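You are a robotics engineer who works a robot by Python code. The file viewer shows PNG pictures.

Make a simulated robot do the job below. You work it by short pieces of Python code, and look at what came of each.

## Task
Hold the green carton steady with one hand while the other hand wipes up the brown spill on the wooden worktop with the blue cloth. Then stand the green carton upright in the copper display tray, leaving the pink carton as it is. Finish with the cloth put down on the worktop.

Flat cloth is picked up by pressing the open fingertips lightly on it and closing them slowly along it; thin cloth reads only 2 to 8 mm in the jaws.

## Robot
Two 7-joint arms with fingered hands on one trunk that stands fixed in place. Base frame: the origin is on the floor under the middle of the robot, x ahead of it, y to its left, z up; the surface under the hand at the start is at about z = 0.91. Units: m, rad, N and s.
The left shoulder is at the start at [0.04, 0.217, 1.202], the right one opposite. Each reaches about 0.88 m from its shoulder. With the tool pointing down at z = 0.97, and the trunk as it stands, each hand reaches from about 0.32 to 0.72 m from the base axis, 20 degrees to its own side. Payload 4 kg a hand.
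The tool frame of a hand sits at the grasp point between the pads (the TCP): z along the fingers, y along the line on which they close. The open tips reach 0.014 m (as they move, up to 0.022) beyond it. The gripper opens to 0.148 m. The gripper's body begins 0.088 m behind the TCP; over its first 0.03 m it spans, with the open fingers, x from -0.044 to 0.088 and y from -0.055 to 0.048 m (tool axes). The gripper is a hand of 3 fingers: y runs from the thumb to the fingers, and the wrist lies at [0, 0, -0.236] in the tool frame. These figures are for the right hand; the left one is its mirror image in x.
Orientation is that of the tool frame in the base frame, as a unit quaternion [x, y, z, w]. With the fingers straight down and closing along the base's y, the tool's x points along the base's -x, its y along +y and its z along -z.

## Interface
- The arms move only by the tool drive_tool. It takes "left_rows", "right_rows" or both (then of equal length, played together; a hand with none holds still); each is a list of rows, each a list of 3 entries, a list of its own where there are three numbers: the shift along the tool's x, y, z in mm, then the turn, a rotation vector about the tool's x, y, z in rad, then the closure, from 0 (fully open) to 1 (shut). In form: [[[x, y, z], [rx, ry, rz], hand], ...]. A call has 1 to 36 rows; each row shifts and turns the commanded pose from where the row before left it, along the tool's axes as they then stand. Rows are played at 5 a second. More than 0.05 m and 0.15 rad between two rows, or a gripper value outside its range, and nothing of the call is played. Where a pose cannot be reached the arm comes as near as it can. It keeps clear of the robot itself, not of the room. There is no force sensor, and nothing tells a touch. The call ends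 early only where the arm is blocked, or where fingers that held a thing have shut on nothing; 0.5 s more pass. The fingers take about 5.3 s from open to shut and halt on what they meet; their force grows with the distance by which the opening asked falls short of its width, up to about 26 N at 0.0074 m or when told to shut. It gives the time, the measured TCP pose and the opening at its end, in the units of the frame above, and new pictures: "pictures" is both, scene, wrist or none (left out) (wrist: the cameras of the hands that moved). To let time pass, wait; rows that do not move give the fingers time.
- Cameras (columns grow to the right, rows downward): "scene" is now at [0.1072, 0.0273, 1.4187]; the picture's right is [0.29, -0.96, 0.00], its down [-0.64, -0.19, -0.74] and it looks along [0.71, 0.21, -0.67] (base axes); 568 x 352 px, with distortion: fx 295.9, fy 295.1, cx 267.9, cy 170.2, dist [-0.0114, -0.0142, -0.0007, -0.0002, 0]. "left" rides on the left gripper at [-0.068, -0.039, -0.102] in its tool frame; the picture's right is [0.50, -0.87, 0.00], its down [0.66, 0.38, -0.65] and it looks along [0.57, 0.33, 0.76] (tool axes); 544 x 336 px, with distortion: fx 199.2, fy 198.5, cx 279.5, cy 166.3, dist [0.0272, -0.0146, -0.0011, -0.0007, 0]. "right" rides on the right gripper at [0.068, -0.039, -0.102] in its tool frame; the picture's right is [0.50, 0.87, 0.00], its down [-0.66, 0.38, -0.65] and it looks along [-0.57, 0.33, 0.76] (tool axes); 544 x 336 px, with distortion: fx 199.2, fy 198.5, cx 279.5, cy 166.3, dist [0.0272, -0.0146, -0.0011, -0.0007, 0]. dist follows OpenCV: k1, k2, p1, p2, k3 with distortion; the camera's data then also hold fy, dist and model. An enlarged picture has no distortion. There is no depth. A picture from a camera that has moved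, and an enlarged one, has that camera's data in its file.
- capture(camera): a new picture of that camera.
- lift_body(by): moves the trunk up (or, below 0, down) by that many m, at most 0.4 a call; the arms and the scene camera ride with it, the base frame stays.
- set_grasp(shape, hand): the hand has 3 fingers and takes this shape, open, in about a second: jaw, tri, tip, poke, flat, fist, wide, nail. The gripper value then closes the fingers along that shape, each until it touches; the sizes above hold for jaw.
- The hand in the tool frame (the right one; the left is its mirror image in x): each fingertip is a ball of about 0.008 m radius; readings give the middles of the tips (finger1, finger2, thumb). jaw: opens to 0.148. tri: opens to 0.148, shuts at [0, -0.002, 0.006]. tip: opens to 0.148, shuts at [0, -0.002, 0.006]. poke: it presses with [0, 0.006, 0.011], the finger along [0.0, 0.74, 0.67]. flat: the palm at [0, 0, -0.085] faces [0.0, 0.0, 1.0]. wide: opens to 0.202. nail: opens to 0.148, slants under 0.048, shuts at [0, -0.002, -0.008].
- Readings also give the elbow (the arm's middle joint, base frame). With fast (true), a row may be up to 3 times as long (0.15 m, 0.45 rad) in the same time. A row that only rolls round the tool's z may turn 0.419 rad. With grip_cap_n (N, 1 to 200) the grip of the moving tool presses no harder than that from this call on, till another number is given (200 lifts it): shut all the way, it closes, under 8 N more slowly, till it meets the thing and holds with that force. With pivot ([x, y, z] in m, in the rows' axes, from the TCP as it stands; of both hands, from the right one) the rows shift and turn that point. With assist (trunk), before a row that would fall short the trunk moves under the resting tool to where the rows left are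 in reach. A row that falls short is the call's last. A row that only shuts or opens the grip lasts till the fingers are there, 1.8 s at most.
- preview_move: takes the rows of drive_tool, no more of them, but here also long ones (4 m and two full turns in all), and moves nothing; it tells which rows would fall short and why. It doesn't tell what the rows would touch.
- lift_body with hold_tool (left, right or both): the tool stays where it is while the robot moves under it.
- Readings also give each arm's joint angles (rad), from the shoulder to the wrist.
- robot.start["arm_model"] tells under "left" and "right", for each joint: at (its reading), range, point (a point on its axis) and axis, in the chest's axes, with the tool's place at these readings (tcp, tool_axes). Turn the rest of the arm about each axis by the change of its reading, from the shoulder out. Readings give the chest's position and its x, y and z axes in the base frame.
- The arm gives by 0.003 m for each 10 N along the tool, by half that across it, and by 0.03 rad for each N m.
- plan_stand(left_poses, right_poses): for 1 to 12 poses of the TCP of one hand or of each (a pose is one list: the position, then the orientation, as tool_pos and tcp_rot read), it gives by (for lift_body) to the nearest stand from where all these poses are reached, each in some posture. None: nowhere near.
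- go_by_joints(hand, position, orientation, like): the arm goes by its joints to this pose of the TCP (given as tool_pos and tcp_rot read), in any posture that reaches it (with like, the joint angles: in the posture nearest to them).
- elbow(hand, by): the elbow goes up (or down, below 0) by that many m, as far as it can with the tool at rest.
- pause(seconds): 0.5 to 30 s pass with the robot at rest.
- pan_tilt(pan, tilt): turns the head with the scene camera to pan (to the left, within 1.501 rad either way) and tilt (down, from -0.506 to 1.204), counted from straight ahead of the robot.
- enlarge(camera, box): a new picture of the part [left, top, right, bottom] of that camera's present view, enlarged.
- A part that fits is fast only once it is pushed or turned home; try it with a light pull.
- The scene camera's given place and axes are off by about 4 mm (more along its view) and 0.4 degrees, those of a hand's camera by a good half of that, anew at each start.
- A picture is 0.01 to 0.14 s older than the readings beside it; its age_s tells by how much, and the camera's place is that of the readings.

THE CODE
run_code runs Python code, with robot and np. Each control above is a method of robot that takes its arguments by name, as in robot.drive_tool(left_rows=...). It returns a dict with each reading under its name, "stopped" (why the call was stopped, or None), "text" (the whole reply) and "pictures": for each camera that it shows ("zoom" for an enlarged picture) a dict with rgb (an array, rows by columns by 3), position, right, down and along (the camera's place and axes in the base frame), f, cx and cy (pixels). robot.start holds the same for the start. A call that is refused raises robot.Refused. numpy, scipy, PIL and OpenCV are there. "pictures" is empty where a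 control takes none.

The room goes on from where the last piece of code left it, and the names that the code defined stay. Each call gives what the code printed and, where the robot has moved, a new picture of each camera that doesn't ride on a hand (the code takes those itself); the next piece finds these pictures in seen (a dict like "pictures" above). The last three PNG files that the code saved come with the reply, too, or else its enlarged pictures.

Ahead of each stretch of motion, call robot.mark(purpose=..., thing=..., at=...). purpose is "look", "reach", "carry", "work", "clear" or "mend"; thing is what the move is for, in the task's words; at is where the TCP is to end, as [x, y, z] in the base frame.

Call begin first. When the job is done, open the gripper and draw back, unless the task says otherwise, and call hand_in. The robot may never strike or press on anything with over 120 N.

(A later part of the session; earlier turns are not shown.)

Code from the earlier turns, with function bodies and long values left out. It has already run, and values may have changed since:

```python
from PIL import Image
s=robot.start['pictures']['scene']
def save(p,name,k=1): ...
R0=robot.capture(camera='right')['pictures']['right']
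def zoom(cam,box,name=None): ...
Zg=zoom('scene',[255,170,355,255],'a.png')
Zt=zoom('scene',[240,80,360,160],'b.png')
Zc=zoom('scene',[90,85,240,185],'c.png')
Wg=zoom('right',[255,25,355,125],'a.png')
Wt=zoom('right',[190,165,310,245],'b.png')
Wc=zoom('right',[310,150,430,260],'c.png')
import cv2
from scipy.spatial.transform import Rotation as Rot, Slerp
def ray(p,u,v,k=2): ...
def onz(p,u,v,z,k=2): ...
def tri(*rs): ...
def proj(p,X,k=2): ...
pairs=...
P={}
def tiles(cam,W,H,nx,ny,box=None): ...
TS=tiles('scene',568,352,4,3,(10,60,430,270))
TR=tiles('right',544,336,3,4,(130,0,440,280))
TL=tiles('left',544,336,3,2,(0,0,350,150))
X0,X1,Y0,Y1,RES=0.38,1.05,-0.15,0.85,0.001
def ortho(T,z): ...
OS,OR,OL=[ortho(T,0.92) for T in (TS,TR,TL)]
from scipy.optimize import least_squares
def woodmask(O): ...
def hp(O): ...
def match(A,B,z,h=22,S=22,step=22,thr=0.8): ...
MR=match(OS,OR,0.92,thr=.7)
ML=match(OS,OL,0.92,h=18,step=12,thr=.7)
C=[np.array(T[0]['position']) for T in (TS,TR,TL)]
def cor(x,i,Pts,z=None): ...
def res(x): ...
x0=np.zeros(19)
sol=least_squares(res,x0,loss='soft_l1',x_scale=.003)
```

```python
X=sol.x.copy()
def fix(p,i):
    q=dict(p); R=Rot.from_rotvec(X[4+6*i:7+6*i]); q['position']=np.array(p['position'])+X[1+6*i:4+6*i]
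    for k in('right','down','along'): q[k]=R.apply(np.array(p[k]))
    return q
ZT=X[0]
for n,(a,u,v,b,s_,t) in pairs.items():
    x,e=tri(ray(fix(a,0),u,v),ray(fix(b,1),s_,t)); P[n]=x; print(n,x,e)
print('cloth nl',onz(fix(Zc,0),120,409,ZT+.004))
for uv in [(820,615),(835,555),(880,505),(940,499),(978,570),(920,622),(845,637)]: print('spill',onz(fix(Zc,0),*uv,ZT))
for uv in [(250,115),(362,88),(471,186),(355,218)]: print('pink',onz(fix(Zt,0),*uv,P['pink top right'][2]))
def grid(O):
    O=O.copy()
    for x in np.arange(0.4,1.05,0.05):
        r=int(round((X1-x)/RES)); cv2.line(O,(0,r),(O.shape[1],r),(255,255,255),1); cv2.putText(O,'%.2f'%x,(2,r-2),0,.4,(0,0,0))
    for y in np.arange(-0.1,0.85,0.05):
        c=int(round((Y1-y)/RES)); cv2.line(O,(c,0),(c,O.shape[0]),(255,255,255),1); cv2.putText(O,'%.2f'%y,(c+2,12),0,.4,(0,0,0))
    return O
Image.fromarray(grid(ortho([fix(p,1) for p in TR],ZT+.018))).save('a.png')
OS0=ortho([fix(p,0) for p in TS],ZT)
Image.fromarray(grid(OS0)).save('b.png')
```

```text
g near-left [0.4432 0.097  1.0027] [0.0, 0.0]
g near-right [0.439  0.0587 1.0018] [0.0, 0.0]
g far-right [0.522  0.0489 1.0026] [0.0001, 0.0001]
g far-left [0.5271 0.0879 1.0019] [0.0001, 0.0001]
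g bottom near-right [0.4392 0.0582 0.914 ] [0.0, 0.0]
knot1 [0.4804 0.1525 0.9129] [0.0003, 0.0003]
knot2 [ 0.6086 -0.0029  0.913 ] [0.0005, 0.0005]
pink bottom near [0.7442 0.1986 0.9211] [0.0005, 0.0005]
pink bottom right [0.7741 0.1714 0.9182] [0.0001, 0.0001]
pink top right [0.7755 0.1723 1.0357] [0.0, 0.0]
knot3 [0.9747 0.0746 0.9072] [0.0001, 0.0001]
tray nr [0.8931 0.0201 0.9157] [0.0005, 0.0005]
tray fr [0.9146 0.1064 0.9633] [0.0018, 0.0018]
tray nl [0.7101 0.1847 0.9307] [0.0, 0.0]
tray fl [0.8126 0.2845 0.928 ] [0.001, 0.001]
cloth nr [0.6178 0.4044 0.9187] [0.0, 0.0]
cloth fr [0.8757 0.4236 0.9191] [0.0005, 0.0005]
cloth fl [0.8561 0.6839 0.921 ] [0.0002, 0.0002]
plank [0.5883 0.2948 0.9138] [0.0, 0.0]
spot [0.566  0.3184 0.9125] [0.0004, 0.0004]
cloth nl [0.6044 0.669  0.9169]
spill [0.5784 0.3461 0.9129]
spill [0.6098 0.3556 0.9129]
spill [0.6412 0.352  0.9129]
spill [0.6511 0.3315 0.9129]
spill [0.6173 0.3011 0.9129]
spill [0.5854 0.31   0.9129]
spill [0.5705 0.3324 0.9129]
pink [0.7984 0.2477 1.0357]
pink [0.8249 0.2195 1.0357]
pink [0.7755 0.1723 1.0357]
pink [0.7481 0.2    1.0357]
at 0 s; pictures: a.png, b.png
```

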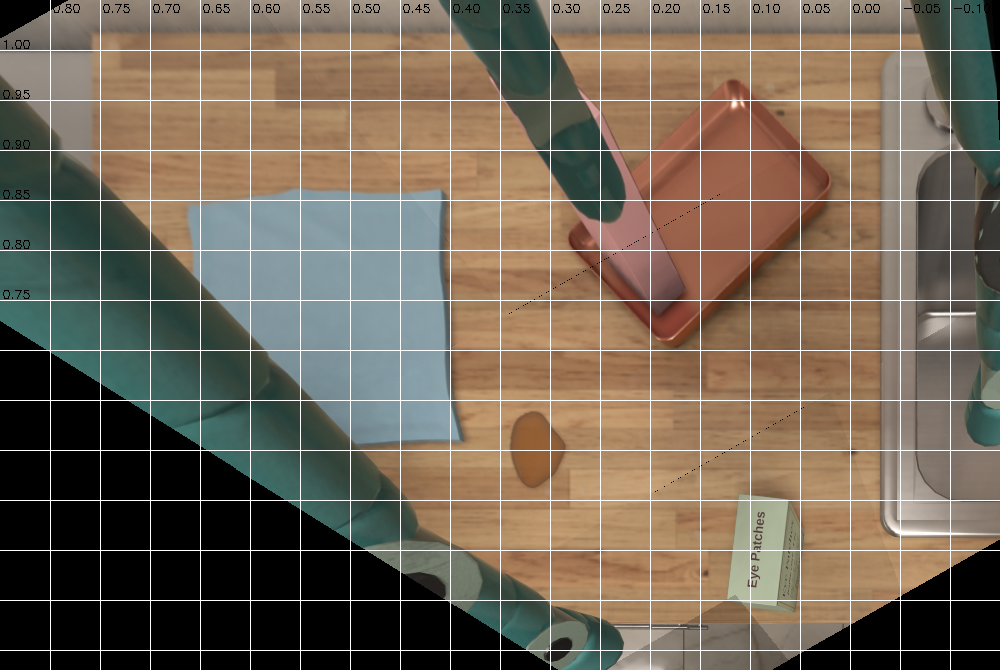

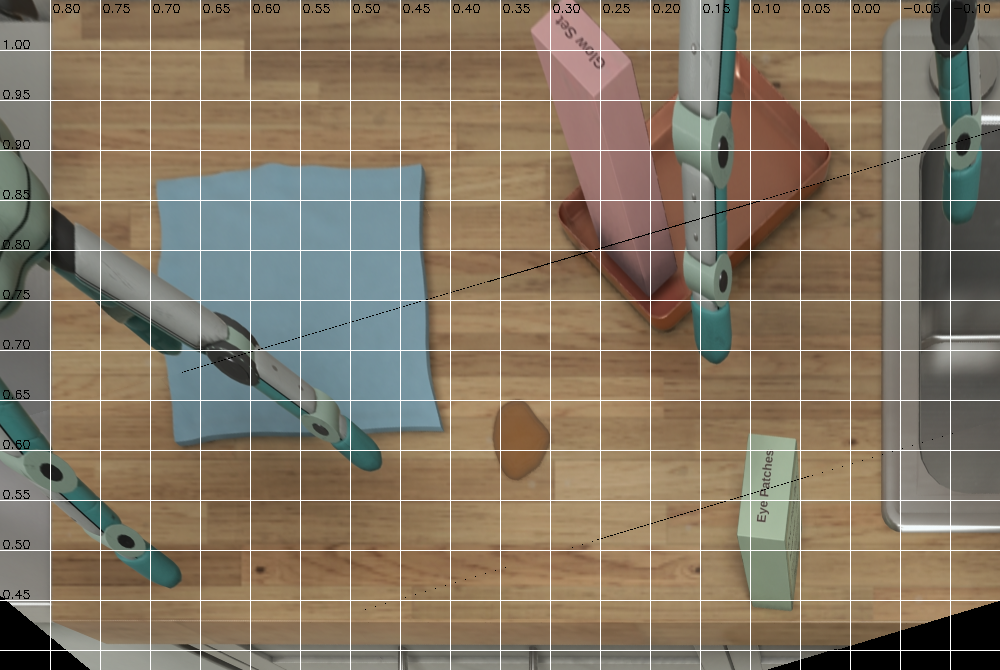

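```python
Zt_,Wt_=fix(Zt,0),fix(Wt,1)
E={('v',-1):[(Zt_,[(400,588),(660,502),(800,456),(940,412)]),(Wt_,[(150,276),(300,250),(500,214),(700,178),(800,160)])],
('u',1):[(Zt_,[(760,222),(860,303),(955,380)]),(Wt_,[(125,312),(200,408),(290,517)])],
('v',1):[(Zt_,[(200,347),(250,334),(480,271),(570,247)]),(Wt_,[(350,532),(500,510),(670,486),(900,451)])],
('u',-1):[(Zt_,[(175,392),(250,485),(325,575)]),(Wt_,[(865,190),(900,300),(933,415)])]}
def rt(x):
    c=x[:2];u=np.array([np.cos(x[2]),np.sin(x[2])]);v=np.array([-u[1],u[0]]);o=[]
    for (ax,sg),ls in E.items():
        for p,pts in ls:
            for uv in pts:
                q=onz(p,*uv,x[5])[:2]-c; o.append(q@u-sg*x[3]/2 if ax=='u' else q@v-sg*x[4]/2)
    return np.array(o)
st=least_squares(rt,[.84,.15,-.78,.24,.15,.93]);print(st.x,np.degrees(st.x[2]),np.abs(st.fun).max())
TC=st.x[:2];TU=np.array([np.cos(st.x[2]),np.sin(st.x[2])]);TV=np.array([-TU[1],TU[0]])
for q in [[0.7984,0.2477],[0.8249,0.2195],[0.7755,0.1723],[0.7481,0.2]]: print((q-TC)@TU,(q-TC)@TV)
RD=Rot.from_quat([0,1,0,0])
def Rside(yaw,dip,roll=0): return Rot.from_euler('z',yaw,degrees=True)*Rot.from_euler('y',-(90-dip),degrees=True)*RD*Rot.from_euler('z',roll,degrees=True)
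def pose(p,R): return [float(a) for a in list(p)+list(R.as_quat())]
for dip in(25,30,35,40):
  for roll in (0,180):
    a=pose([.461,.085,.967],Rside(-6.5,dip,roll)); b=pose([.803,.136,.970],Rside(25,dip,roll))
    for nm,ps in(('grasp',[a]),('place',[b]),('both',[a,b])):
        try: print(dip,roll,nm,robot.plan_stand(right_poses=ps)['text'])
        except Exception as e: print(e)
```

```text
[ 0.8445  0.1534 -0.8071  0.2403  0.1489  0.9278] -46.24104478586487 0.001288464681839574
-0.09996955726623744 0.03193171977008569
-0.061273853988869094 0.03156764852724416
-0.06134969886771192 -0.03675653641157785
-0.10030673756572767 -0.03738830842844893
25 0 grasp by: 0.0
25 0 place by: None
25 0 both by: None
25 180 grasp by: 0.0
25 180 place by: None
25 180 both by: None
30 0 grasp by: 0.0
30 0 place by: None
30 0 both by: None
30 180 grasp by: 0.0
30 180 place by: None
30 180 both by: None
35 0 grasp by: -0.1
35 0 place by: None
35 0 both by: None
35 180 grasp by: 0.0
35 180 place by: None
35 180 both by: None
40 0 grasp by: -0.1
40 0 place by: None
40 0 both by: None
40 180 grasp by: 0.0
40 180 place by: None
40 180 both by: None
at 0 s; pictures: scene
```

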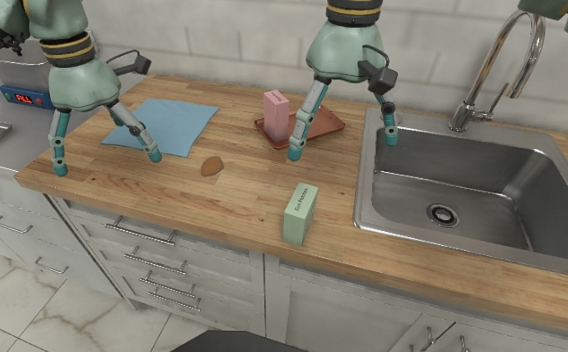

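```python
import time
SH={'left':np.array([.0393,.2168]),'right':np.array([.0393,-.2163])}
def ok(h,p,R):
    r=robot.plan_stand(**{h+'_poses':[pose(p,R)]}); return r.get('by')
t=time.time()
for h,az,z,dips in(('right',24,.968,(10,20,30)),('left',-6,.975,(30,40,45,50)),('left',24,.93,(60,70,80,90))):
    for dip in dips:
        lo,hi,by=.55,.9,None
        for _ in range(7):
            d=(lo+hi)/2; p=list(SH[h]+d*np.array([np.cos(np.radians(az)),np.sin(np.radians(az))]))+[z]
            b=ok(h,p,Rside(az,dip))
            if b is None: hi=d
            else: lo=d;by=b
        print(h,dip,round(lo,3),'wrist',round(lo-.236*np.cos(np.radians(dip)),3),by,round(time.time()-t))
```

```text
right 10 0.845 wrist 0.613 -0.2 1
right 20 0.832 wrist 0.61 -0.1 1
right 30 0.818 wrist 0.614 -0.1 2
left 30 0.818 wrist 0.614 -0.1 3
left 40 0.793 wrist 0.613 -0.1 3
left 45 0.78 wrist 0.613 -0.1 4
left 50 0.763 wrist 0.612 0.0 4
left 60 0.73 wrist 0.612 -0.1 5
left 70 0.692 wrist 0.611 0.0 6
left 80 0.651 wrist 0.61 0.0 6
left 90 0.613 wrist 0.613 0.0 7
at 0 s; pictures: scene
```

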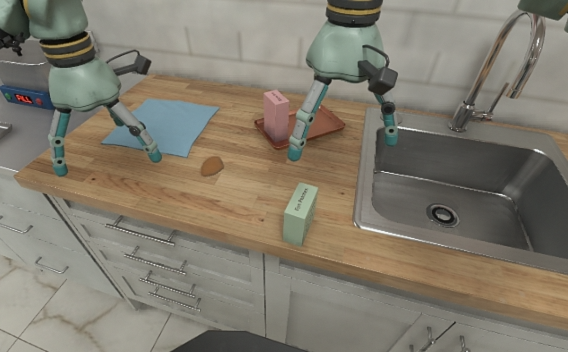

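```python
S=robot.start
def cur(h,r=None):
    r=r or S; return np.array(r[h+'_tool_pos']),Rot.from_quat(r[h+'_tcp_rot'])
def torows(p0,R0,seq):
    rows=[]
    for p,R,g in seq:
        rows.append([[float(a) for a in R0.inv().apply(np.array(p)-p0)*1000],[float(a) for a in (R0.inv()*R).as_rotvec()],float(g)]); p0,R0=np.array(p),R
    return rows
p0,R0_=cur('left')
seq=[(list(SH['left']+d*np.array([np.cos(.42),np.sin(.42)]))+[.966],RD,0) for d in (.58,.60,.61,.62,.63,.64,.65,.66)]
r=robot.preview_move(left_rows=torows(p0,R0_,seq));print(r['text']);print([k for k in r])
p0,R0_=cur('right')
seq=[(list(SH['right']+(d+.2044)*np.array([np.cos(.42),np.sin(.42)]))+[1.084],Rside(24,30),0) for d in (.58,.60,.61,.62,.63,.64,.65,.66)]
print(robot.preview_move(right_rows=torows(p0,R0_,seq))['text'])
```

```text
left hand would fall short: row 8 (row 8: the arm is stretched; short by 0.011 m and 0.0 rad; no clear posture reaches the last pose from here; it does with the tool turned by [0.367, -0.367, 0.0] rad about the base axes; with assist the robot looks for a place from which the rows are in reach)
left fingertips at the last pose, as now bent (base frame): [[0.712, 0.525, 0.962], [0.57, 0.525, 0.962], [0.641, 0.402, 0.962]]
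['stopped', 'text', 'left hand would fall short', 'left fingertips at the last pose, as now bent (base frame)', 'pictures']
right hand would fall short: row 8 (row 8: the arm is stretched; short by 0.012 m and 0.0 rad; no clear posture reaches the last pose from here; with assist the robot looks for a place from which the rows are in reach)
right fingertips at the last pose, as now bent (base frame): [[0.783, 0.16, 1.022], [0.847, 0.189, 1.145], [0.865, 0.062, 1.083]]
at 0 s; pictures: scene
```

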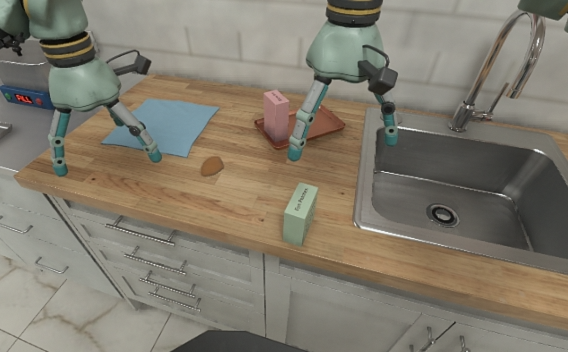

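```python
p0,R0_=cur('right'); s_=fix(s,0); R0f=fix(R0,1)
for n,a,b in(('thPIP',(1163,326),(205,302)),('thDIP',(1173,391),(238,188)),('f1PIP',(930,357),(907,303)),('f1DIP',(905,430),(868,188))):
    x,e=tri(ray(s_,*a,k=3),ray(R0f,*b)); print(n,R0_.inv().apply(x-p0),e)
Zh=zoom('scene',[280,10,410,170],'a.png')
Zh2=zoom('scene',[40,40,170,180],'b.png')
for Z,h,nm in((Zh,'right','a.png'),(Zh2,'left','b.png')):
    im=np.array(Image.open(nm)); p0,R0_=cur(h)
    for t in S[h+'_fingertips']:
        w=p0+R0_.apply(t); uv=proj(fix(Z,0),w); rad=0.008*Z['f']*2/((w-Z['position'])@Z['along'])
        cv2.circle(im,tuple(int(a) for a in uv),int(rad),(255,0,0),1)
    Image.fromarray(im).save(nm)
```

```text
thPIP [ 0.0156 -0.0646 -0.0545] [0.0002, 0.0002]
thDIP [ 0.0116 -0.0778 -0.0212] [0.0005, 0.0005]
f1PIP [ 0.0629  0.0265 -0.0502] [0.0006, 0.0006]
f1DIP [ 0.0726  0.0323 -0.0181] [0.0008, 0.0008]
{'position': array([0.1072, 0.0273, 1.4187]), 'right': array([ 0.289 , -0.9573,  0.0007]), 'down': array([-0.6402, -0.1938, -0.7434]), 'along': array([ 0.7118,  0.2144, -0.6689]), 'f': 641.7, 'cx': 115.3, 'cy': 351.3, 'age_s': 0.021} (351, 568, 3)
{'position': array([0.1072, 0.0273, 1.4187]), 'right': array([ 0.289 , -0.9573,  0.0007]), 'down': array([-0.6402, -0.1938, -0.7434]), 'along': array([ 0.7118,  0.2144, -0.6689]), 'f': 727.0, 'cx': 689.3, 'cy': 326.1, 'age_s': 0.021} (351, 568, 3)
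at 0 s; pictures: a.png, b.png
```

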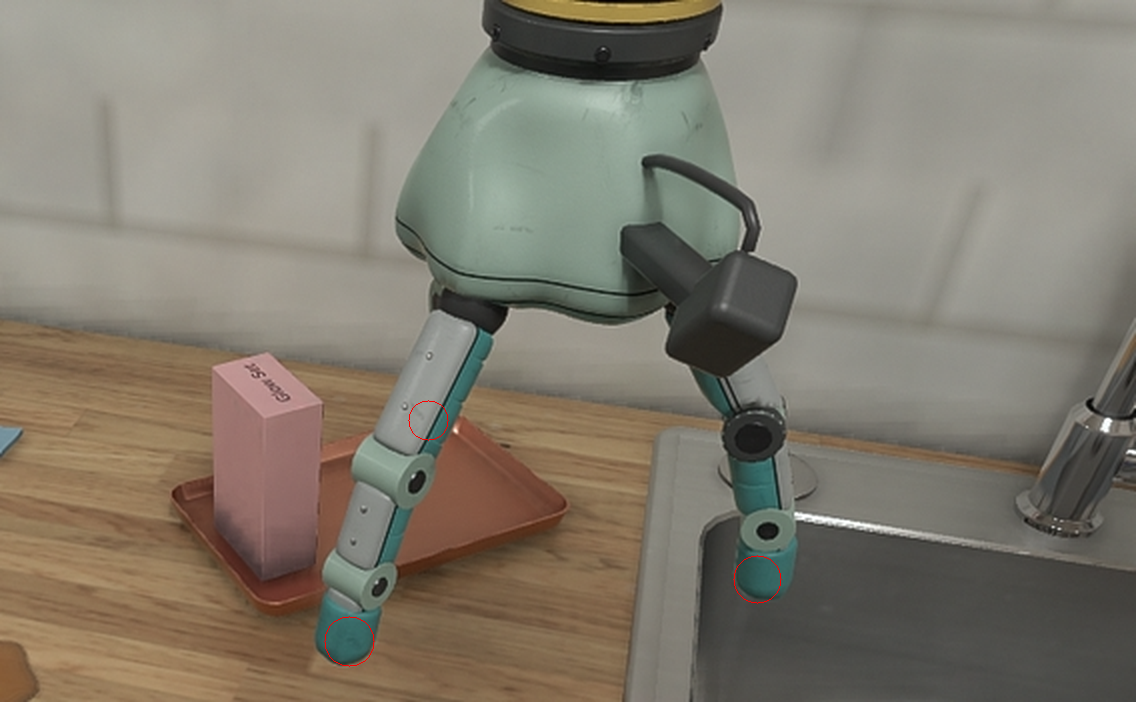

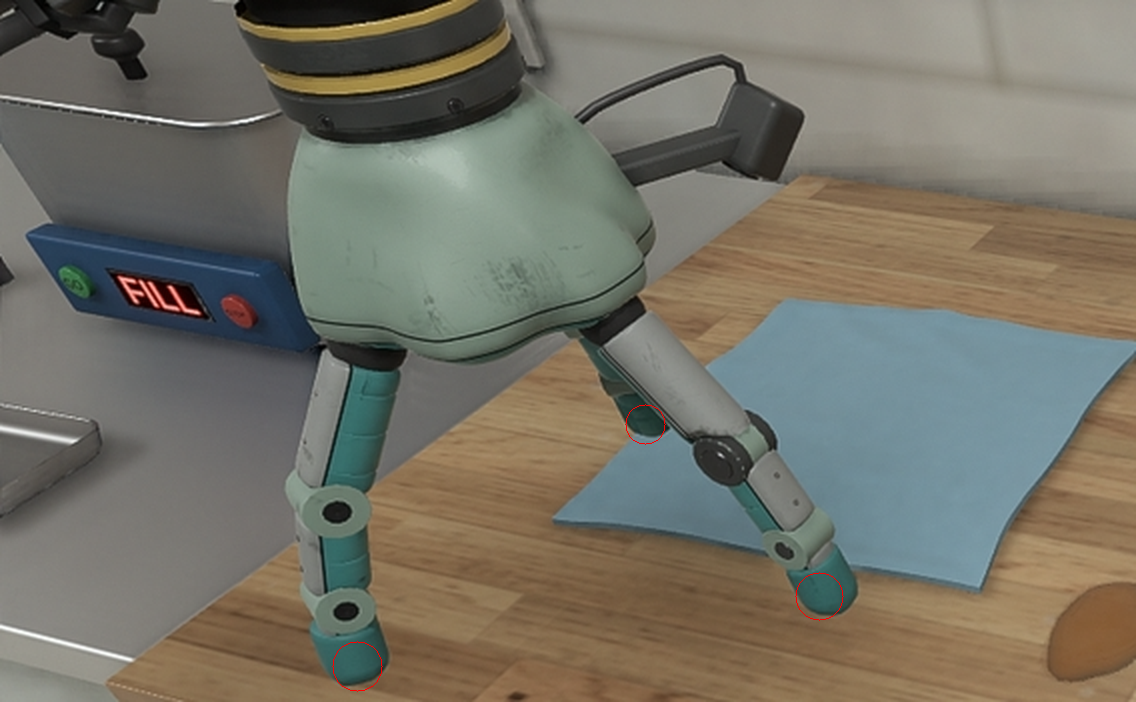

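```python
GC=np.array([0.4828,0.0731]); GYAW=-6.5; GTOP=1.0022
DIP=26
def dirs(y): y=np.radians(y); return np.array([np.cos(y),np.sin(y),0]),np.array([-np.sin(y),np.cos(y),0])
def grasp_tcp(c,yaw,top):
    a,n=dirs(yaw); return np.array([c[0],c[1],top-0.009-0.0287+0.006])-0.0316*a+0.009*n
pg=grasp_tcp(GC,GYAW,GTOP); Rg=Rside(GYAW,DIP)
cpl=TC+0.017*TU-0.013*TV
pp=grasp_tcp(cpl,25,GTOP+.003); Rp=Rside(25,DIP)
print(pg,cpl,pp,np.linalg.norm((pp+Rp.apply([0,0,-.236]))[:2]-SH['right']))
up=np.array([0,0,.10])
def Rtilt(az,t,yaw=0):
    a,n=dirs(az); return Rot.from_rotvec(-n*np.radians(t))*Rot.from_euler('z',yaw,degrees=True)*RD
pre=pg+Rg.apply([0,0,-.05])
seqR=[([.43,.07,1.05],Rside(-3,55)),(pre,Rg),(pg,Rg),(pg,Rg),(pg,Rg),(pg,Rg),(pg+[0,0,.03],Rg),([.65,.07,1.005],Rside(12,DIP)),(pp+[0,0,.025],Rp),(pp,Rp),(pp+Rp.apply([0,0,-.1]),Rp)]
seqL=[([.55,.44,1.0],Rtilt(30,12)),([.70,.50,.98],Rtilt(30,25)),([.71,.50,.945],Rtilt(30,25)),([.6,.43,.93],Rtilt(30,0,40)),([.65,.30,.93],Rtilt(30,0,40)),([.57,.29,.93],Rtilt(30,0,40)),([.58,.5,.93],Rtilt(30,0,40))]
seqL+=[seqL[-1]]*4
r=robot.preview_move(right_rows=torows(*cur('right'),[(p+up,R,.4) for p,R in seqR]),left_rows=torows(*cur('left'),[(p+up,R,.4) for p,R in seqL]));print(r['text'])
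AM=S['arm_model']
def fk(h,q):
    m=AM[h]; R=Rot.identity(); t=np.zeros(3); pts=[]
    for i in range(7):
        pt=np.array(m['point'][i]); pts.append(R.apply(pt)+t)
        Ri=Rot.from_rotvec(np.array(m['axis'][i])/np.linalg.norm(m['axis'][i])*(q[i]-m['at'][i]))
        t=t+R.apply(pt-Ri.apply(pt)); R=R*Ri
    return R.apply(m['tcp'])+t,R*Rot.from_matrix(np.array(m['tool_axes']).T),pts
def ik(h,p,R,q0,chest):
    lo,hi=np.array(AM[h]['range']).T
    def f(q):
        a,b,_=fk(h,q); return np.r_[(a+chest-p)*100,(b*R.inv()).as_rotvec()*30,(q-q0)*.3]
    return least_squares(f,np.clip(q0,lo+1e-3,hi-1e-3),bounds=(lo,hi)).x
ch=np.array(S['chest position'])-up
for h,seq in(('right',seqR),('left',seqL[:7])):
    q=np.array(S[h+'_joint angles']);pa,Ra=cur(h);pa=pa-up
    for p,R in seq:
        for f_ in(.25,.5,.75,1): q=ik(h,pa+(np.array(p)-pa)*f_,Slerp([0,1],Rot.concatenate([Ra,R]))(f_),q,ch)
        pa,Ra=np.array(p),R
        print(h,np.round(q,2),'elbow',fk(h,q)[2][3]+ch)
```

```text
[0.4524 0.0856 0.9705] [0.8468 0.1321] [0.8144 0.1269 0.9735] 0.6356426076364576
right hand would fall short: row 2, 3, 4, 5, 6, 7, 8 (row 2: joint 5, 7 at its end (1 is at the shoulder); short by 0.024 m and 0.175 rad; another posture of the arm reaches the last pose; with assist the robot looks for a place from which the rows are in reach)
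left fingertips at the last pose, as now bent (base frame): [[0.608, 0.575, 1.026], [0.499, 0.483, 1.026], [0.632, 0.435, 1.026]]
right fingertips at the last pose, as now bent (base frame): [[0.691, 0.114, 1.053], [0.746, 0.14, 1.181], [0.77, 0.016, 1.117]]
right [ 2.1   0.02 -1.6   1.96 -2.28  1.95  2.92] elbow [ 0.3547 -0.1922  1.2873]
right [ 2.06 -0.31 -1.76  2.04 -2.86  2.44  3.  ] elbow [ 0.3411 -0.0773  1.257 ]
right [ 1.99 -0.25 -1.85  1.96 -2.86  2.28  3.  ] elbow [ 0.3582 -0.097   1.238 ]
right [ 1.99 -0.25 -1.85  1.96 -2.86  2.28  3.  ] elbow [ 0.3582 -0.097   1.238 ]
right [ 1.99 -0.25 -1.85  1.96 -2.86  2.28  3.  ] elbow [ 0.3582 -0.097   1.238 ]
right [ 1.99 -0.25 -1.85  1.96 -2.86  2.28  3.  ] elbow [ 0.3582 -0.097   1.238 ]
right [ 2.04 -0.23 -1.81  1.99 -2.86  2.3   3.  ] elbow [ 0.3535 -0.1057  1.2551]
right [ 1.9   0.11 -1.98  1.7  -2.86  1.33  3.  ] elbow [ 0.3892 -0.2287  1.2106]
right [ 1.6  -0.18 -1.73  0.55 -2.13  0.56  2.07] elbow [ 0.3936 -0.1233  1.1113]
right [ 1.56 -0.18 -1.74  0.54 -2.16  0.52  2.11] elbow [ 0.3931 -0.1211  1.0963]
right [ 1.71  0.15 -1.75  1.33 -2.66  0.89  2.58] elbow [ 0.402  -0.2414  1.1482]
left [ 1.75  1.   -1.44  1.45 -2.44  2.17 -1.9 ] elbow [0.2569 0.5081 1.1486]
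left [ 1.66  0.67 -1.36  0.69 -2.47  1.7  -2.09] elbow [0.3416 0.4211 1.1368]
left [ 1.59  0.64 -1.33  0.61 -2.45  1.61 -2.08] elbow [0.35   0.4104 1.1189]
left [ 1.6   0.76 -1.38  0.93 -2.44  2.18 -1.47] elbow [0.325  0.4457 1.1184]
left [ 1.6   0.46 -1.36  0.77 -2.47  2.17 -1.33] elbow [0.3792 0.3526 1.1211]
left [ 1.53  0.7  -1.3   1.37 -2.47  2.28 -1.05] elbow [0.337  0.4304 1.1017]
left [ 1.62  0.83 -1.4   0.83 -2.44  2.17 -1.64] elbow [0.3059 0.4675 1.1216]
at 0 s; pictures: scene
```

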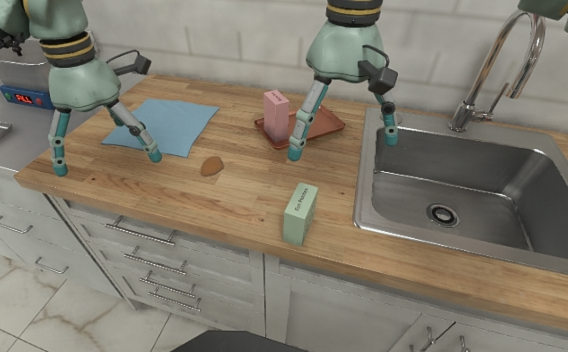

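```python
def rotm(ax,a):
    x,y,z=ax;K=np.array([[0,-z,y],[z,0,-x],[-y,x,0]]);return np.eye(3)+np.sin(a)*K+(1-np.cos(a))*K@K
MD={h:{k:np.array(AM[h][k],float) for k in('at','range','point','axis','tcp','tool_axes')} for h in AM}
for h in MD:
    MD[h]['axis']/=np.linalg.norm(MD[h]['axis'],axis=1)[:,None]; MD[h]['T']=Rot.from_matrix(MD[h]['tool_axes'].T).as_matrix()
CR=np.array(S['chest axes']).T
def fkj(h,q,chest):
    m=MD[h];R=CR.copy();t=np.array(chest,float);pts=[];axs=[]
    for i in range(7):
        pt=m['point'][i];pts.append(R@pt+t);axs.append(R@m['axis'][i]);Ri=rotm(m['axis'][i],q[i]-m['at'][i]);t=t+R@(pt-Ri@pt);R=R@Ri
    p=R@m['tcp']+t;pts=np.array(pts);axs=np.array(axs)
    return p,R@m['T'],np.vstack([np.cross(axs,p-pts).T,axs.T]),pts
def ik2(h,p,R,q,chest,n=60):
    lo,hi=MD[h]['range'].T;q=np.array(q,float);Rm=R.as_matrix()
    for _ in range(n):
        a,b,J,pts=fkj(h,q,chest);e=np.r_[p-a,Rot.from_matrix(Rm@b.T).as_rotvec()]
        if np.linalg.norm(e)<1e-4: break
        d=J.T@np.linalg.solve(J@J.T+1e-4*np.eye(6),e);q=np.clip(q+d*min(1,.4/np.abs(d).max()),lo,hi)
    return q,np.linalg.norm(e),pts[3]
rng=np.random.default_rng(0)
def sols(h,p,R,chest,N=150):
    lo,hi=MD[h]['range'].T;o=[]
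    for _ in range(N):
        q,e,el=ik2(h,np.array(p),R,rng.uniform(lo,hi),chest)
        if e<1e-3 and all(np.abs(q-a).max()>.3 for a,_ in o): o.append((q,el))
    return sorted(o,key=lambda a:(np.sign(a[0][5]),a[1][2]))
for nm,p,yaw in(('grasp',pg,GYAW),('place',pp,25)):
    for roll in(0,180):
        print(nm,roll)
        for q,el in sols('right',p,Rside(yaw,DIP,roll),ch): print('  ',np.round(q,2),np.round(el,2))
```

```text
grasp 0
   [ 1.76 -0.21 -1.8   2.08  2.11 -2.86  2.02] [ 0.39 -0.11  1.16]
   [ 1.92 -0.25 -1.91  2.08  1.89 -2.45  1.82] [ 0.37 -0.1   1.21]
   [ 2.13 -0.34 -2.05  2.08  1.77 -2.06  1.71] [ 0.33 -0.07  1.27]
   [ 2.12 -0.34 -2.04  2.08 -2.77  2.06 -2.82] [ 0.33 -0.07  1.27]
grasp 180
   [ 1.76 -0.21 -1.8   2.08  2.11 -2.86 -1.12] [ 0.39 -0.11  1.16]
   [ 2.22 -0.39 -2.1   2.08  1.73 -1.89 -1.46] [ 0.31 -0.05  1.29]
   [ 1.8  -0.22 -1.83  2.08  2.82  2.72 -0.4 ] [ 0.38 -0.11  1.18]
   [ 2.09 -0.32 -2.02  2.08 -2.82  2.12  0.27] [ 0.34 -0.08  1.26]
place 0
   [ 1.29 -0.34 -0.34  0.54  0.39 -0.83 -1.29] [ 0.37 -0.08  1.03]
   [ 1.37 -0.24 -0.88  0.54  0.73 -0.76 -1.05] [ 0.39 -0.11  1.05]
   [ 1.46 -0.19 -1.32  0.54  0.99 -0.65 -0.89] [ 0.39 -0.12  1.07]
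   [ 1.6  -0.19 -1.86  0.54  1.33 -0.48 -0.74] [ 0.39 -0.12  1.1 ]
   [ 1.69 -0.24 -2.29  0.54  1.67 -0.32 -0.71] [ 0.39 -0.11  1.13]
   [ 1.74 -0.29 -2.57  0.54  1.99 -0.22 -0.81] [ 0.38 -0.1   1.14]
   [ 1.35 -0.25 -0.8   0.54 -2.86  0.77  1.66] [ 0.38 -0.11  1.05]
   [ 1.43 -0.2  -1.19  0.54 -2.58  0.69  1.85] [ 0.39 -0.12  1.07]
   [ 1.6  -0.19 -1.88  0.54 -2.04  0.47  2.16] [ 0.39 -0.12  1.1 ]
   [ 1.74 -0.29 -2.57  0.54 -1.26  0.22  2.22] [ 0.38 -0.1   1.14]
place 180
   [ 1.28 -0.36 -0.25  0.54  0.34 -0.83  1.81] [ 0.37 -0.08  1.03]
   [ 1.33 -0.27 -0.66  0.54  0.59 -0.79  2.  ] [ 0.38 -0.1   1.04]
   [ 1.51 -0.18 -1.5   0.54  1.1  -0.6   2.31] [ 0.39 -0.12  1.08]
   [ 1.63 -0.2  -1.98  0.54  1.42 -0.44  2.42] [ 0.39 -0.12  1.11]
   [ 1.74 -0.29 -2.57  0.54  2.   -0.22  2.33] [ 0.38 -0.1   1.14]
   [ 1.35 -0.25 -0.8   0.54 -2.86  0.77 -1.48] [ 0.38 -0.11  1.05]
   [ 1.42 -0.2  -1.15  0.54 -2.61  0.7  -1.31] [ 0.39 -0.12  1.06]
   [ 1.51 -0.18 -1.49  0.54 -2.35  0.6  -1.14] [ 0.39 -0.12  1.08]
   [ 1.61 -0.19 -1.93  0.54 -2.    0.46 -0.96] [ 0.39 -0.12  1.11]
   [ 1.72 -0.27 -2.44  0.54 -1.45  0.27 -0.88] [ 0.39 -0.1   1.13]
at 0 s; pictures: none, as the robot has not moved
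```

```python
def best(h,p,R,q,chest,n=150):
    # best joint margin along the self motion
    lo,hi=MD[h]['range'].T;q=np.array(q,float);Rm=R.as_matrix()
    for k in range(n):
        a,b,J,pts=fkj(h,q,chest);e=np.r_[p-a,Rot.from_matrix(Rm@b.T).as_rotvec()]
        Jp=J.T@np.linalg.inv(J@J.T+1e-5*np.eye(6));g=np.exp(np.clip(-(q-lo)*8,-50,3))-np.exp(np.clip(-(hi-q)*8,-50,3))
        d=Jp@e+(np.eye(7)-Jp@J)@g*(.15 if k<n-5 else 0);q=q+d*min(1,.1/np.abs(d).max())
    return q,np.minimum(q-lo,hi-q).min(),pts[3],np.linalg.norm(e)
q0=[2.09,-0.32,-2.02,2.08,-2.82,2.12,0.27]
for dz in(-.1,-.05,0,.05,.1):
    c_=np.array(S['chest position'])+[0,0,dz]
    for nm,p,R in(('pre',pg+Rg.apply([0,0,-.04]),Rside(GYAW,DIP,180)),('above',pg+[0,0,.08],Rside(GYAW,DIP,180)),('grasp',pg,Rside(GYAW,DIP,180)),('lift',pg+[0,0,.03],Rside(GYAW,DIP,180)),('mid',np.array([.62,.08,1.0]),Rside(20,DIP,180))):
        q,m,el,e=best('right',p,R,q0,c_);print(dz,nm,np.round(q,2),round(m,2),np.round(el,2),round(e,4))
for roll in(-60,-120,-179.9):
  for u_ in (0,.1):
    seq=[([.45,.06,1.11-u_/2],Rside(-3,65,roll/3)),([.43,.08,1.05],Rside(-5,45,roll*2/3)),(pre,Rside(GYAW,DIP,roll)),(pg,Rside(GYAW,DIP,roll)),(pg+[0,0,.03],Rside(GYAW,DIP,roll)),([.55,.07,1.005],Rside(12,DIP,roll)),([.65,.07,1.005],Rside(25,DIP,roll)),(pp+[0,0,.025],Rside(25,DIP,roll)),(pp,Rside(25,DIP,roll))]
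    print(roll,u_,robot.preview_move(right_rows=torows(*cur('right'),[(np.array(p)+[0,0,u_],R,.4) for p,R in seq]))['text'].split('\n')[0])
```

```text
-0.1 pre [ 2.21 -0.38 -1.97  2.14 -2.68  2.1   0.36] 0.02 [ 0.31 -0.05  1.29] 0.0
-0.1 above [ 2.32 -0.25 -1.93  2.07 -2.56  1.94  0.25] 0.15 [ 0.3  -0.1   1.33] 0.0
-0.1 grasp [ 2.17 -0.36 -2.07  2.08 -2.7   1.98  0.39] 0.04 [ 0.32 -0.06  1.28] 0.0
-0.1 lift [ 2.23 -0.32 -2.02  2.08 -2.65  1.96  0.34] 0.08 [ 0.31 -0.08  1.3 ] 0.0
-0.1 mid [ 2.11  0.04 -2.26  1.84 -2.88  1.07  0.28] -0.02 [ 0.36 -0.21  1.27] 0.0
-0.05 pre [ 2.09 -0.45 -2.07  2.12 -2.77  2.13  0.43] -0.05 [ 0.32 -0.03  1.3 ] 0.0
-0.05 above [ 2.23 -0.32 -2.02  2.08 -2.65  1.96  0.34] 0.08 [ 0.31 -0.08  1.35] 0.0
-0.05 grasp [ 2.06 -0.42 -2.17  2.05 -2.78  2.    0.47] -0.02 [ 0.33 -0.04  1.29] 0.0
-0.05 lift [ 2.13 -0.39 -2.11  2.07 -2.73  1.99  0.43] 0.02 [ 0.33 -0.06  1.31] 0.0
-0.05 mid [ 2.04 -0.02 -2.35  1.83 -3.01  1.11  0.4 ] -0.15 [ 0.37 -0.19  1.3 ] 0.0
0 pre [ 1.97 -0.51 -2.19  2.07 -2.85  2.14  0.49] -0.11 [ 0.33 -0.02  1.31] 0.0
0 above [ 2.13 -0.39 -2.11  2.07 -2.73  1.99  0.43] 0.02 [ 0.33 -0.06  1.36] 0.0
0 grasp [ 1.94 -0.48 -2.28  2.   -2.85  2.01  0.53] -0.08 [ 0.34 -0.03  1.3 ] 0.0
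0 lift [ 2.01 -0.45 -2.22  2.03 -2.81  2.01  0.49] -0.05 [ 0.34 -0.04  1.32] 0.0
0 mid [ 1.97 -0.09 -2.46  1.79 -3.12  1.14  0.55] -0.26 [ 0.38 -0.16  1.32] 0.0
0.05 pre [ 1.84 -0.56 -2.32  2.01 -2.92  2.14  0.54] -0.16 [ 0.33 -0.    1.31] 0.0
0.05 above [ 2.01 -0.45 -2.22  2.03 -2.81  2.01  0.49] -0.05 [ 0.34 -0.04  1.37] 0.0
0.05 grasp [ 1.81 -0.53 -2.4   1.92 -2.91  2.01  0.57] -0.13 [ 0.34 -0.01  1.3 ] 0.0
0.05 lift [ 1.89 -0.5  -2.33  1.97 -2.88  2.01  0.55] -0.1 [ 0.34 -0.02  1.33] 0.0
0.05 mid [ 1.9  -0.19 -2.6   1.73 -3.21  1.15  0.71] -0.34 [ 0.38 -0.13  1.34] 0.0
0.1 pre [ 1.7  -0.6  -2.44  1.91 -2.97  2.13  0.58] -0.2 [0.33 0.01 1.32] 0.0
0.1 above [ 1.89 -0.5  -2.33  1.97 -2.88  2.01  0.55] -0.1 [ 0.34 -0.02  1.38] 0.0
0.1 grasp [ 1.67 -0.56 -2.51  1.82 -2.96  2.    0.61] -0.16 [ 0.34 -0.01  1.31] 0.0
0.1 lift [ 1.75 -0.54 -2.44  1.89 -2.93  2.01  0.59] -0.14 [ 0.34 -0.01  1.34] 0.0
0.1 mid [ 1.8  -0.27 -2.71  1.65 -3.26  1.17  0.82] -0.4 [ 0.39 -0.11  1.36] 0.0
-60 0 right hand would fall short: row 3, 4, 5, 6, 7, 8, 9 (row 3: the arm would meet the robot's body; short by 0.03 m and 0.227 rad; another posture of the arm reaches the last pose; with assist the robot looks for a place from which the rows are in reach)
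-60 0.1 right hand would fall short: row 7 (row 7: joint 5 at its end (1 is at the shoulder); short by 0.048 m and 0.122 rad; another posture of the arm reaches the last pose; with assist the robot looks for a place from which the rows are in reach)
-120 0 right hand would fall short: row 3, 4, 5, 6, 7, 8, 9 (row 3: the arm would meet the robot's body; short by 0.021 m and 0.244 rad; another posture of the arm reaches the last pose; with assist the robot looks for a place from which the rows are in reach)
-120 0.1 right hand would fall short: row 3, 7 (row 3: the arm would meet the robot's body; short by 0.005 m and 0.07 rad; another posture of the arm reaches the last pose; with assist the robot looks for a place from which the rows are in reach)
-179.9 0 right hand would fall short: row 3, 4, 5, 6, 7, 8, 9 (row 3: the arm would meet the robot's body; short by 0.027 m and 0.471 rad; another posture of the arm reaches the last pose; with assist the robot looks for a place from which the rows are in reach)
-179.9 0.1 right hand would fall short: row 3, 7 (row 3: the arm would meet the robot's body; short by 0.016 m and 0.279 rad; another posture of the arm reaches the last pose; with assist the robot looks for a place from which the rows are in reach)
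at 0 s; pictures: scene
```

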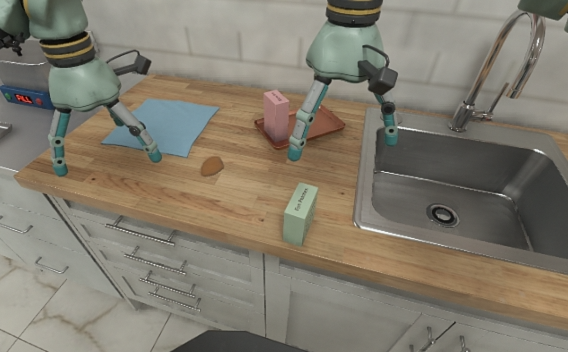

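```python
ROLL=-120
Rg=Rside(GYAW,DIP,ROLL); Rp=Rside(25,DIP,ROLL)
def sm(t): return t*t*(3-2*t)
for u_ in(.12,.15,.17):
  for late in(1,2):
    U=np.array([0,0,u_]); pr,Rr=cur('right'); ab=pg+[-.012,.005,.065]
    seq=[(pr+(ab+U-pr)*t,Slerp([0,1],Rot.concatenate([Rr,Rg]))(t)) for t in np.linspace(0,1,13)[1:]]
    seq+=[((ab+pg)/2+U,Rg),(pg+U,Rg),(pg+U+[0,0,.03],Rg)]
    seq+=[(pg+(pp-pg)*t+U+[0,-.04*np.sin(np.pi*t),.03+.02*np.sin(np.pi*t)],Rside(GYAW+(25-GYAW)*t**late,DIP,ROLL)) for t in np.linspace(0,1,13)[1:]]
    seq+=[(pp+U,Rp),(pp+U+Rp.apply([0,0,-.05]),Rp),(pp+U+Rp.apply([0,0,-.1])+[0,0,.05],Rp)]
    print(u_,late,robot.preview_move(right_rows=torows(pr,Rr,[(p,R,.4) for p,R in seq]))['text'].split('\n')[0])
    c_=np.array(S['chest position']); q=np.array(S['right_joint angles']);ms=[]
    for p,R in seq:
        q,m,el,e=best('right',p,R,q,c_,40);ms.append(round(m,2))
    print(np.array(ms))
```

```text
0.12 1 every row is in reach
[0.41 0.36 0.32 0.28 0.25 0.22 0.2  0.18 0.17 0.16 0.15 0.14 0.1  0.07
 0.11 0.17 0.22 0.24 0.22 0.21 0.21 0.22 0.25 0.31 0.39 0.33 0.21 0.21
 0.4  0.5 ]
0.12 2 every row is in reach
[0.41 0.36 0.32 0.28 0.25 0.22 0.2  0.18 0.17 0.16 0.15 0.14 0.1  0.07
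 0.11 0.16 0.2  0.23 0.27 0.27 0.26 0.27 0.28 0.31 0.35 0.32 0.21 0.22
 0.41 0.49]
0.15 1 every row is in reach
[0.41 0.36 0.32 0.28 0.25 0.22 0.21 0.19 0.18 0.18 0.18 0.18 0.14 0.11
 0.15 0.21 0.27 0.28 0.27 0.27 0.27 0.29 0.33 0.39 0.39 0.33 0.2  0.21
 0.4  0.51]
0.15 2 every row is in reach
[0.41 0.36 0.32 0.28 0.25 0.22 0.21 0.19 0.18 0.18 0.18 0.18 0.14 0.11
 0.15 0.2  0.24 0.27 0.3  0.31 0.31 0.32 0.34 0.38 0.36 0.32 0.2  0.22
 0.41 0.51]
0.17 1 every row is in reach
[0.41 0.36 0.31 0.28 0.25 0.23 0.21 0.2  0.19 0.19 0.2  0.2  0.17 0.14
 0.18 0.24 0.29 0.31 0.31 0.31 0.32 0.34 0.38 0.43 0.4  0.33 0.19 0.21
 0.4  0.51]
0.17 2 every row is in reach
[0.41 0.36 0.31 0.28 0.25 0.23 0.21 0.2  0.19 0.19 0.2  0.2  0.17 0.14
 0.18 0.22 0.26 0.3  0.32 0.34 0.34 0.35 0.37 0.38 0.37 0.32 0.19 0.21
 0.41 0.51]
at 0 s; pictures: scene
```

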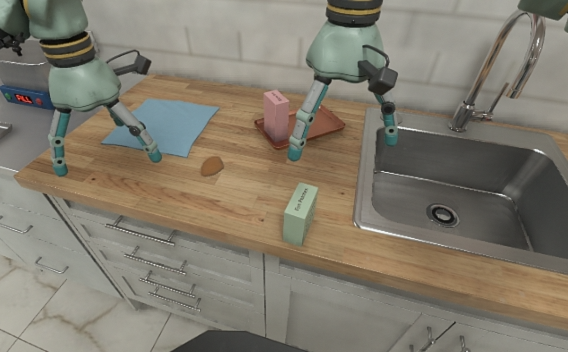

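```python
CMD={h:[*cur(h),0.0] for h in('left','right')}
LAST=dict(S)
def prof(n,acc=3):
    w=np.array([min(1,(i+.7)/acc,(n-i-.3)/acc) for i in range(n)]); return np.cumsum(w)/w.sum()
def line(a,b,n,acc=3):
    sl=Slerp([0,1],Rot.concatenate([a[1],b[1]]))
    return [(np.array(a[0])+(np.array(b[0])-a[0])*t,sl(min(t,1)),a[2]+(b[2]-a[2])*t) for t in prof(n,acc)]
def tips(h,r=None):
    r=r or LAST; p,R=cur(h,r); return p+R.apply(r[h+'_fingertips'])
def rep(h,r):
    p,R=cur(h,r)
    print(h,'t',r['time_s'],'stop',r['stopped'],'pos',p,'err mm',np.round((p-CMD[h][0])*1000,1),'rot err',np.round((R*CMD[h][1].inv()).as_rotvec(),3),'gap',r[h+'_finger_gap'])
    print('  tips tool',r[h+'_fingertips'],'\n  tips base',np.round(tips(h,r),4).tolist(),'\n  q',r[h+'_joint angles'],'elbow',r[h+'_elbow'],'chest',r['chest position'])
def play(h,seq,pictures='none',check=True,**kw):
    rows=torows(CMD[h][0],CMD[h][1],seq)
    if check:
        t=robot.preview_move(**{h+'_rows':rows})['text']
        if 'every row is in reach' not in t: print('NOT PLAYED',t); return None
    r=robot.drive_tool(**{h+'_rows':rows},pictures=pictures,**kw); CMD[h]=list(seq[-1]); LAST.update(r); rep(h,r)
    if r['stopped']: print(r['text'])
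    return r
ab=pg+[-.012,.005,.065]; DZ=.14
robot.mark(purpose='reach',thing='green carton',at=[float(a) for a in pg])
r=play('right',line(CMD['right'],(ab+[0,0,DZ],Rg,.42),19),pictures='wrist')
if r: print(r['text']); save(r['pictures']['right'],'r.png',2); TR1=tiles('right',544,336,3,3,(130,0,440,280))
```

```text
right t 5.0 stop None pos [0.4383 0.0903 1.175 ] err mm [-2.1 -0.3 -0.5] rot err [ 0.003 -0.003 -0.002] gap 0.0852
  tips tool [[0.0438, 0.0253, 0.0051], [-0.0438, 0.0245, 0.0063], [0.0004, -0.051, 0.0061]] 
  tips base [[0.4371, 0.0395, 1.1726], [0.4282, 0.1175, 1.1335], [0.4658, 0.1123, 1.2124]] 
  q [2.48, -0.267, -1.916, 2.087, -2.382, 1.808, 1.37] elbow [0.2588, -0.0957, 1.4701] chest [0.004, 0.0035, 1.2019]
time_s: 5.0
left_tool_pos: [0.4079, 0.3926, 1.1112]
left_tcp_rot: [-0.001, 1.0, -0.001, -0.001]
left_finger_gap: 0.148
left_shape: jaw
left_fingertips: [[-0.0705, 0.0408, 0.0058], [0.0714, 0.0412, 0.0066], [0.0003, -0.0813, 0.006]]
left_joint angles: [1.841, 1.194, -1.422, 1.901, -2.297, 2.466, -1.773]
left_elbow: [0.1969, 0.5442, 1.2503]
right_tool_pos: [0.4383, 0.0903, 1.175]
right_tcp_rot: [0.708, -0.466, 0.474, -0.24]
right_finger_gap: 0.0852
right_shape: jaw
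right_fingertips: [[0.0438, 0.0253, 0.0051], [-0.0438, 0.0245, 0.0063], [0.0004, -0.051, 0.0061]]
right_joint angles: [2.48, -0.267, -1.916, 2.087, -2.382, 1.808, 1.37]
right_elbow: [0.2588, -0.0957, 1.4701]
right joints allow a turn about the tool's z of: [2.094, 0.0]
trunk travel left (down, up): [-0.373, 0.133]
chest position: [0.004, 0.0035, 1.2019]
chest axes: [[1.0, 0.0, -0.0034], [0.0, 1.0, -0.0026], [0.0034, 0.0026, 1.0]]
head pan, tilt: [0.293, 0.728]
at 5 s; pictures: scene, r.png
```

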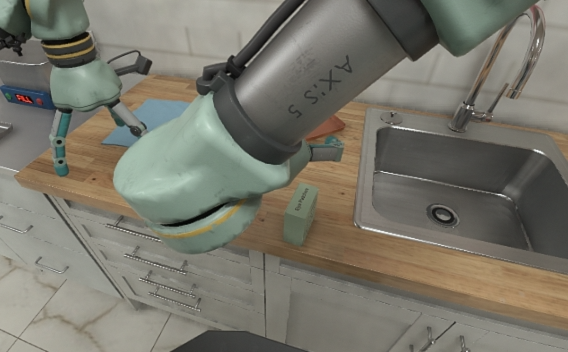

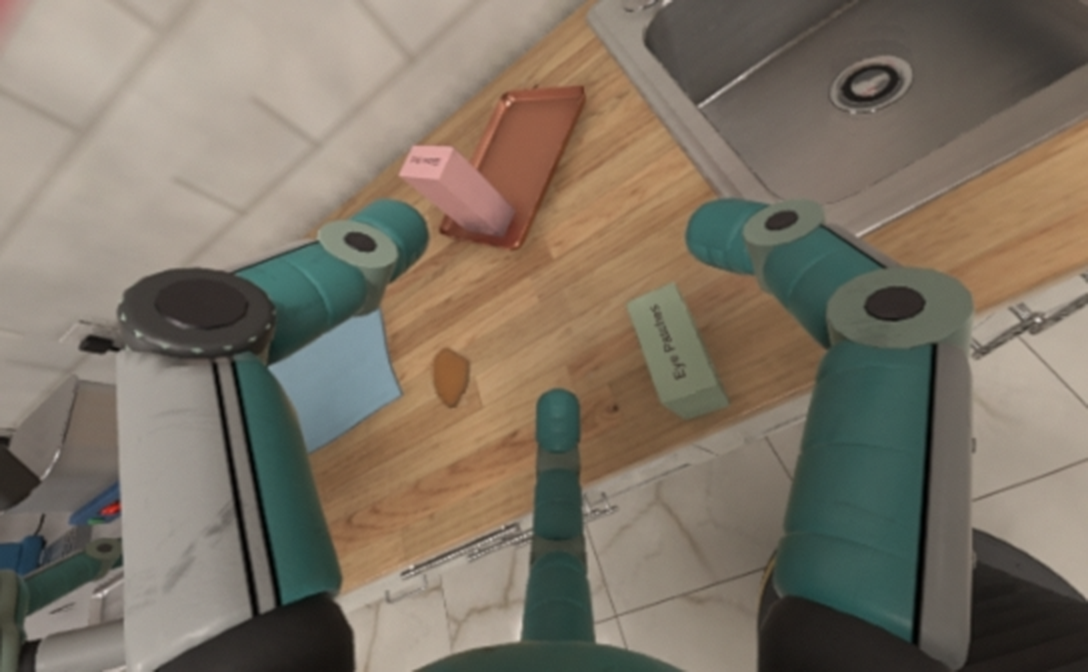

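```python
R1=r['pictures']['right']; rr1=dict(r)
def intool(pic,rd,h,uv,ang,off,k=2):
    p,R=cur(h,rd); o,d=ray(pic,*uv,k=k); o=R.inv().apply(o-p); d=R.inv().apply(d)
    e=np.array([np.cos(ang),np.sin(ang),0]); n=np.array([-e[1],e[0],0]); off=off*np.sign(o@n)
    x=o+d*(off-o@n)/(d@n); return np.array([x@e,x[2]])
for pic,rd,pts in((R0,S,[(205,302),(238,188),(907,303),(868,188)]),(R1,rr1,[(201,303),(360,241),(895,302),(781,220)])):
    print([intool(pic,rd,'right',uv,a,o) for uv,a,o in zip(pts,(-np.pi/2,-np.pi/2,np.pi/6,np.pi/6),(.0125,.0105,.0115,.010))])
Zf=zoom('right',[40,70,500,335],'a.png')
```

```text
[array([ 0.0666, -0.0542]), array([ 0.0793, -0.0222]), array([ 0.0675, -0.0537]), array([ 0.0793, -0.0206])]
[array([ 0.0674, -0.0564]), array([ 0.0567, -0.024 ]), array([ 0.0655, -0.0536]), array([ 0.0626, -0.0187])]
{'position': array([0.3712, 0.0582, 1.282 ]), 'right': array([-0.3156, -0.8346, -0.4516]), 'down': array([-0.8243,  0.4768, -0.3051]), 'along': array([ 0.4699,  0.2759, -0.8385]), 'f': 233.3, 'cx': 283.4, 'cy': 121.9, 'age_s': 0.027} (333, 544, 3)
at 5 s; pictures: a.png
```

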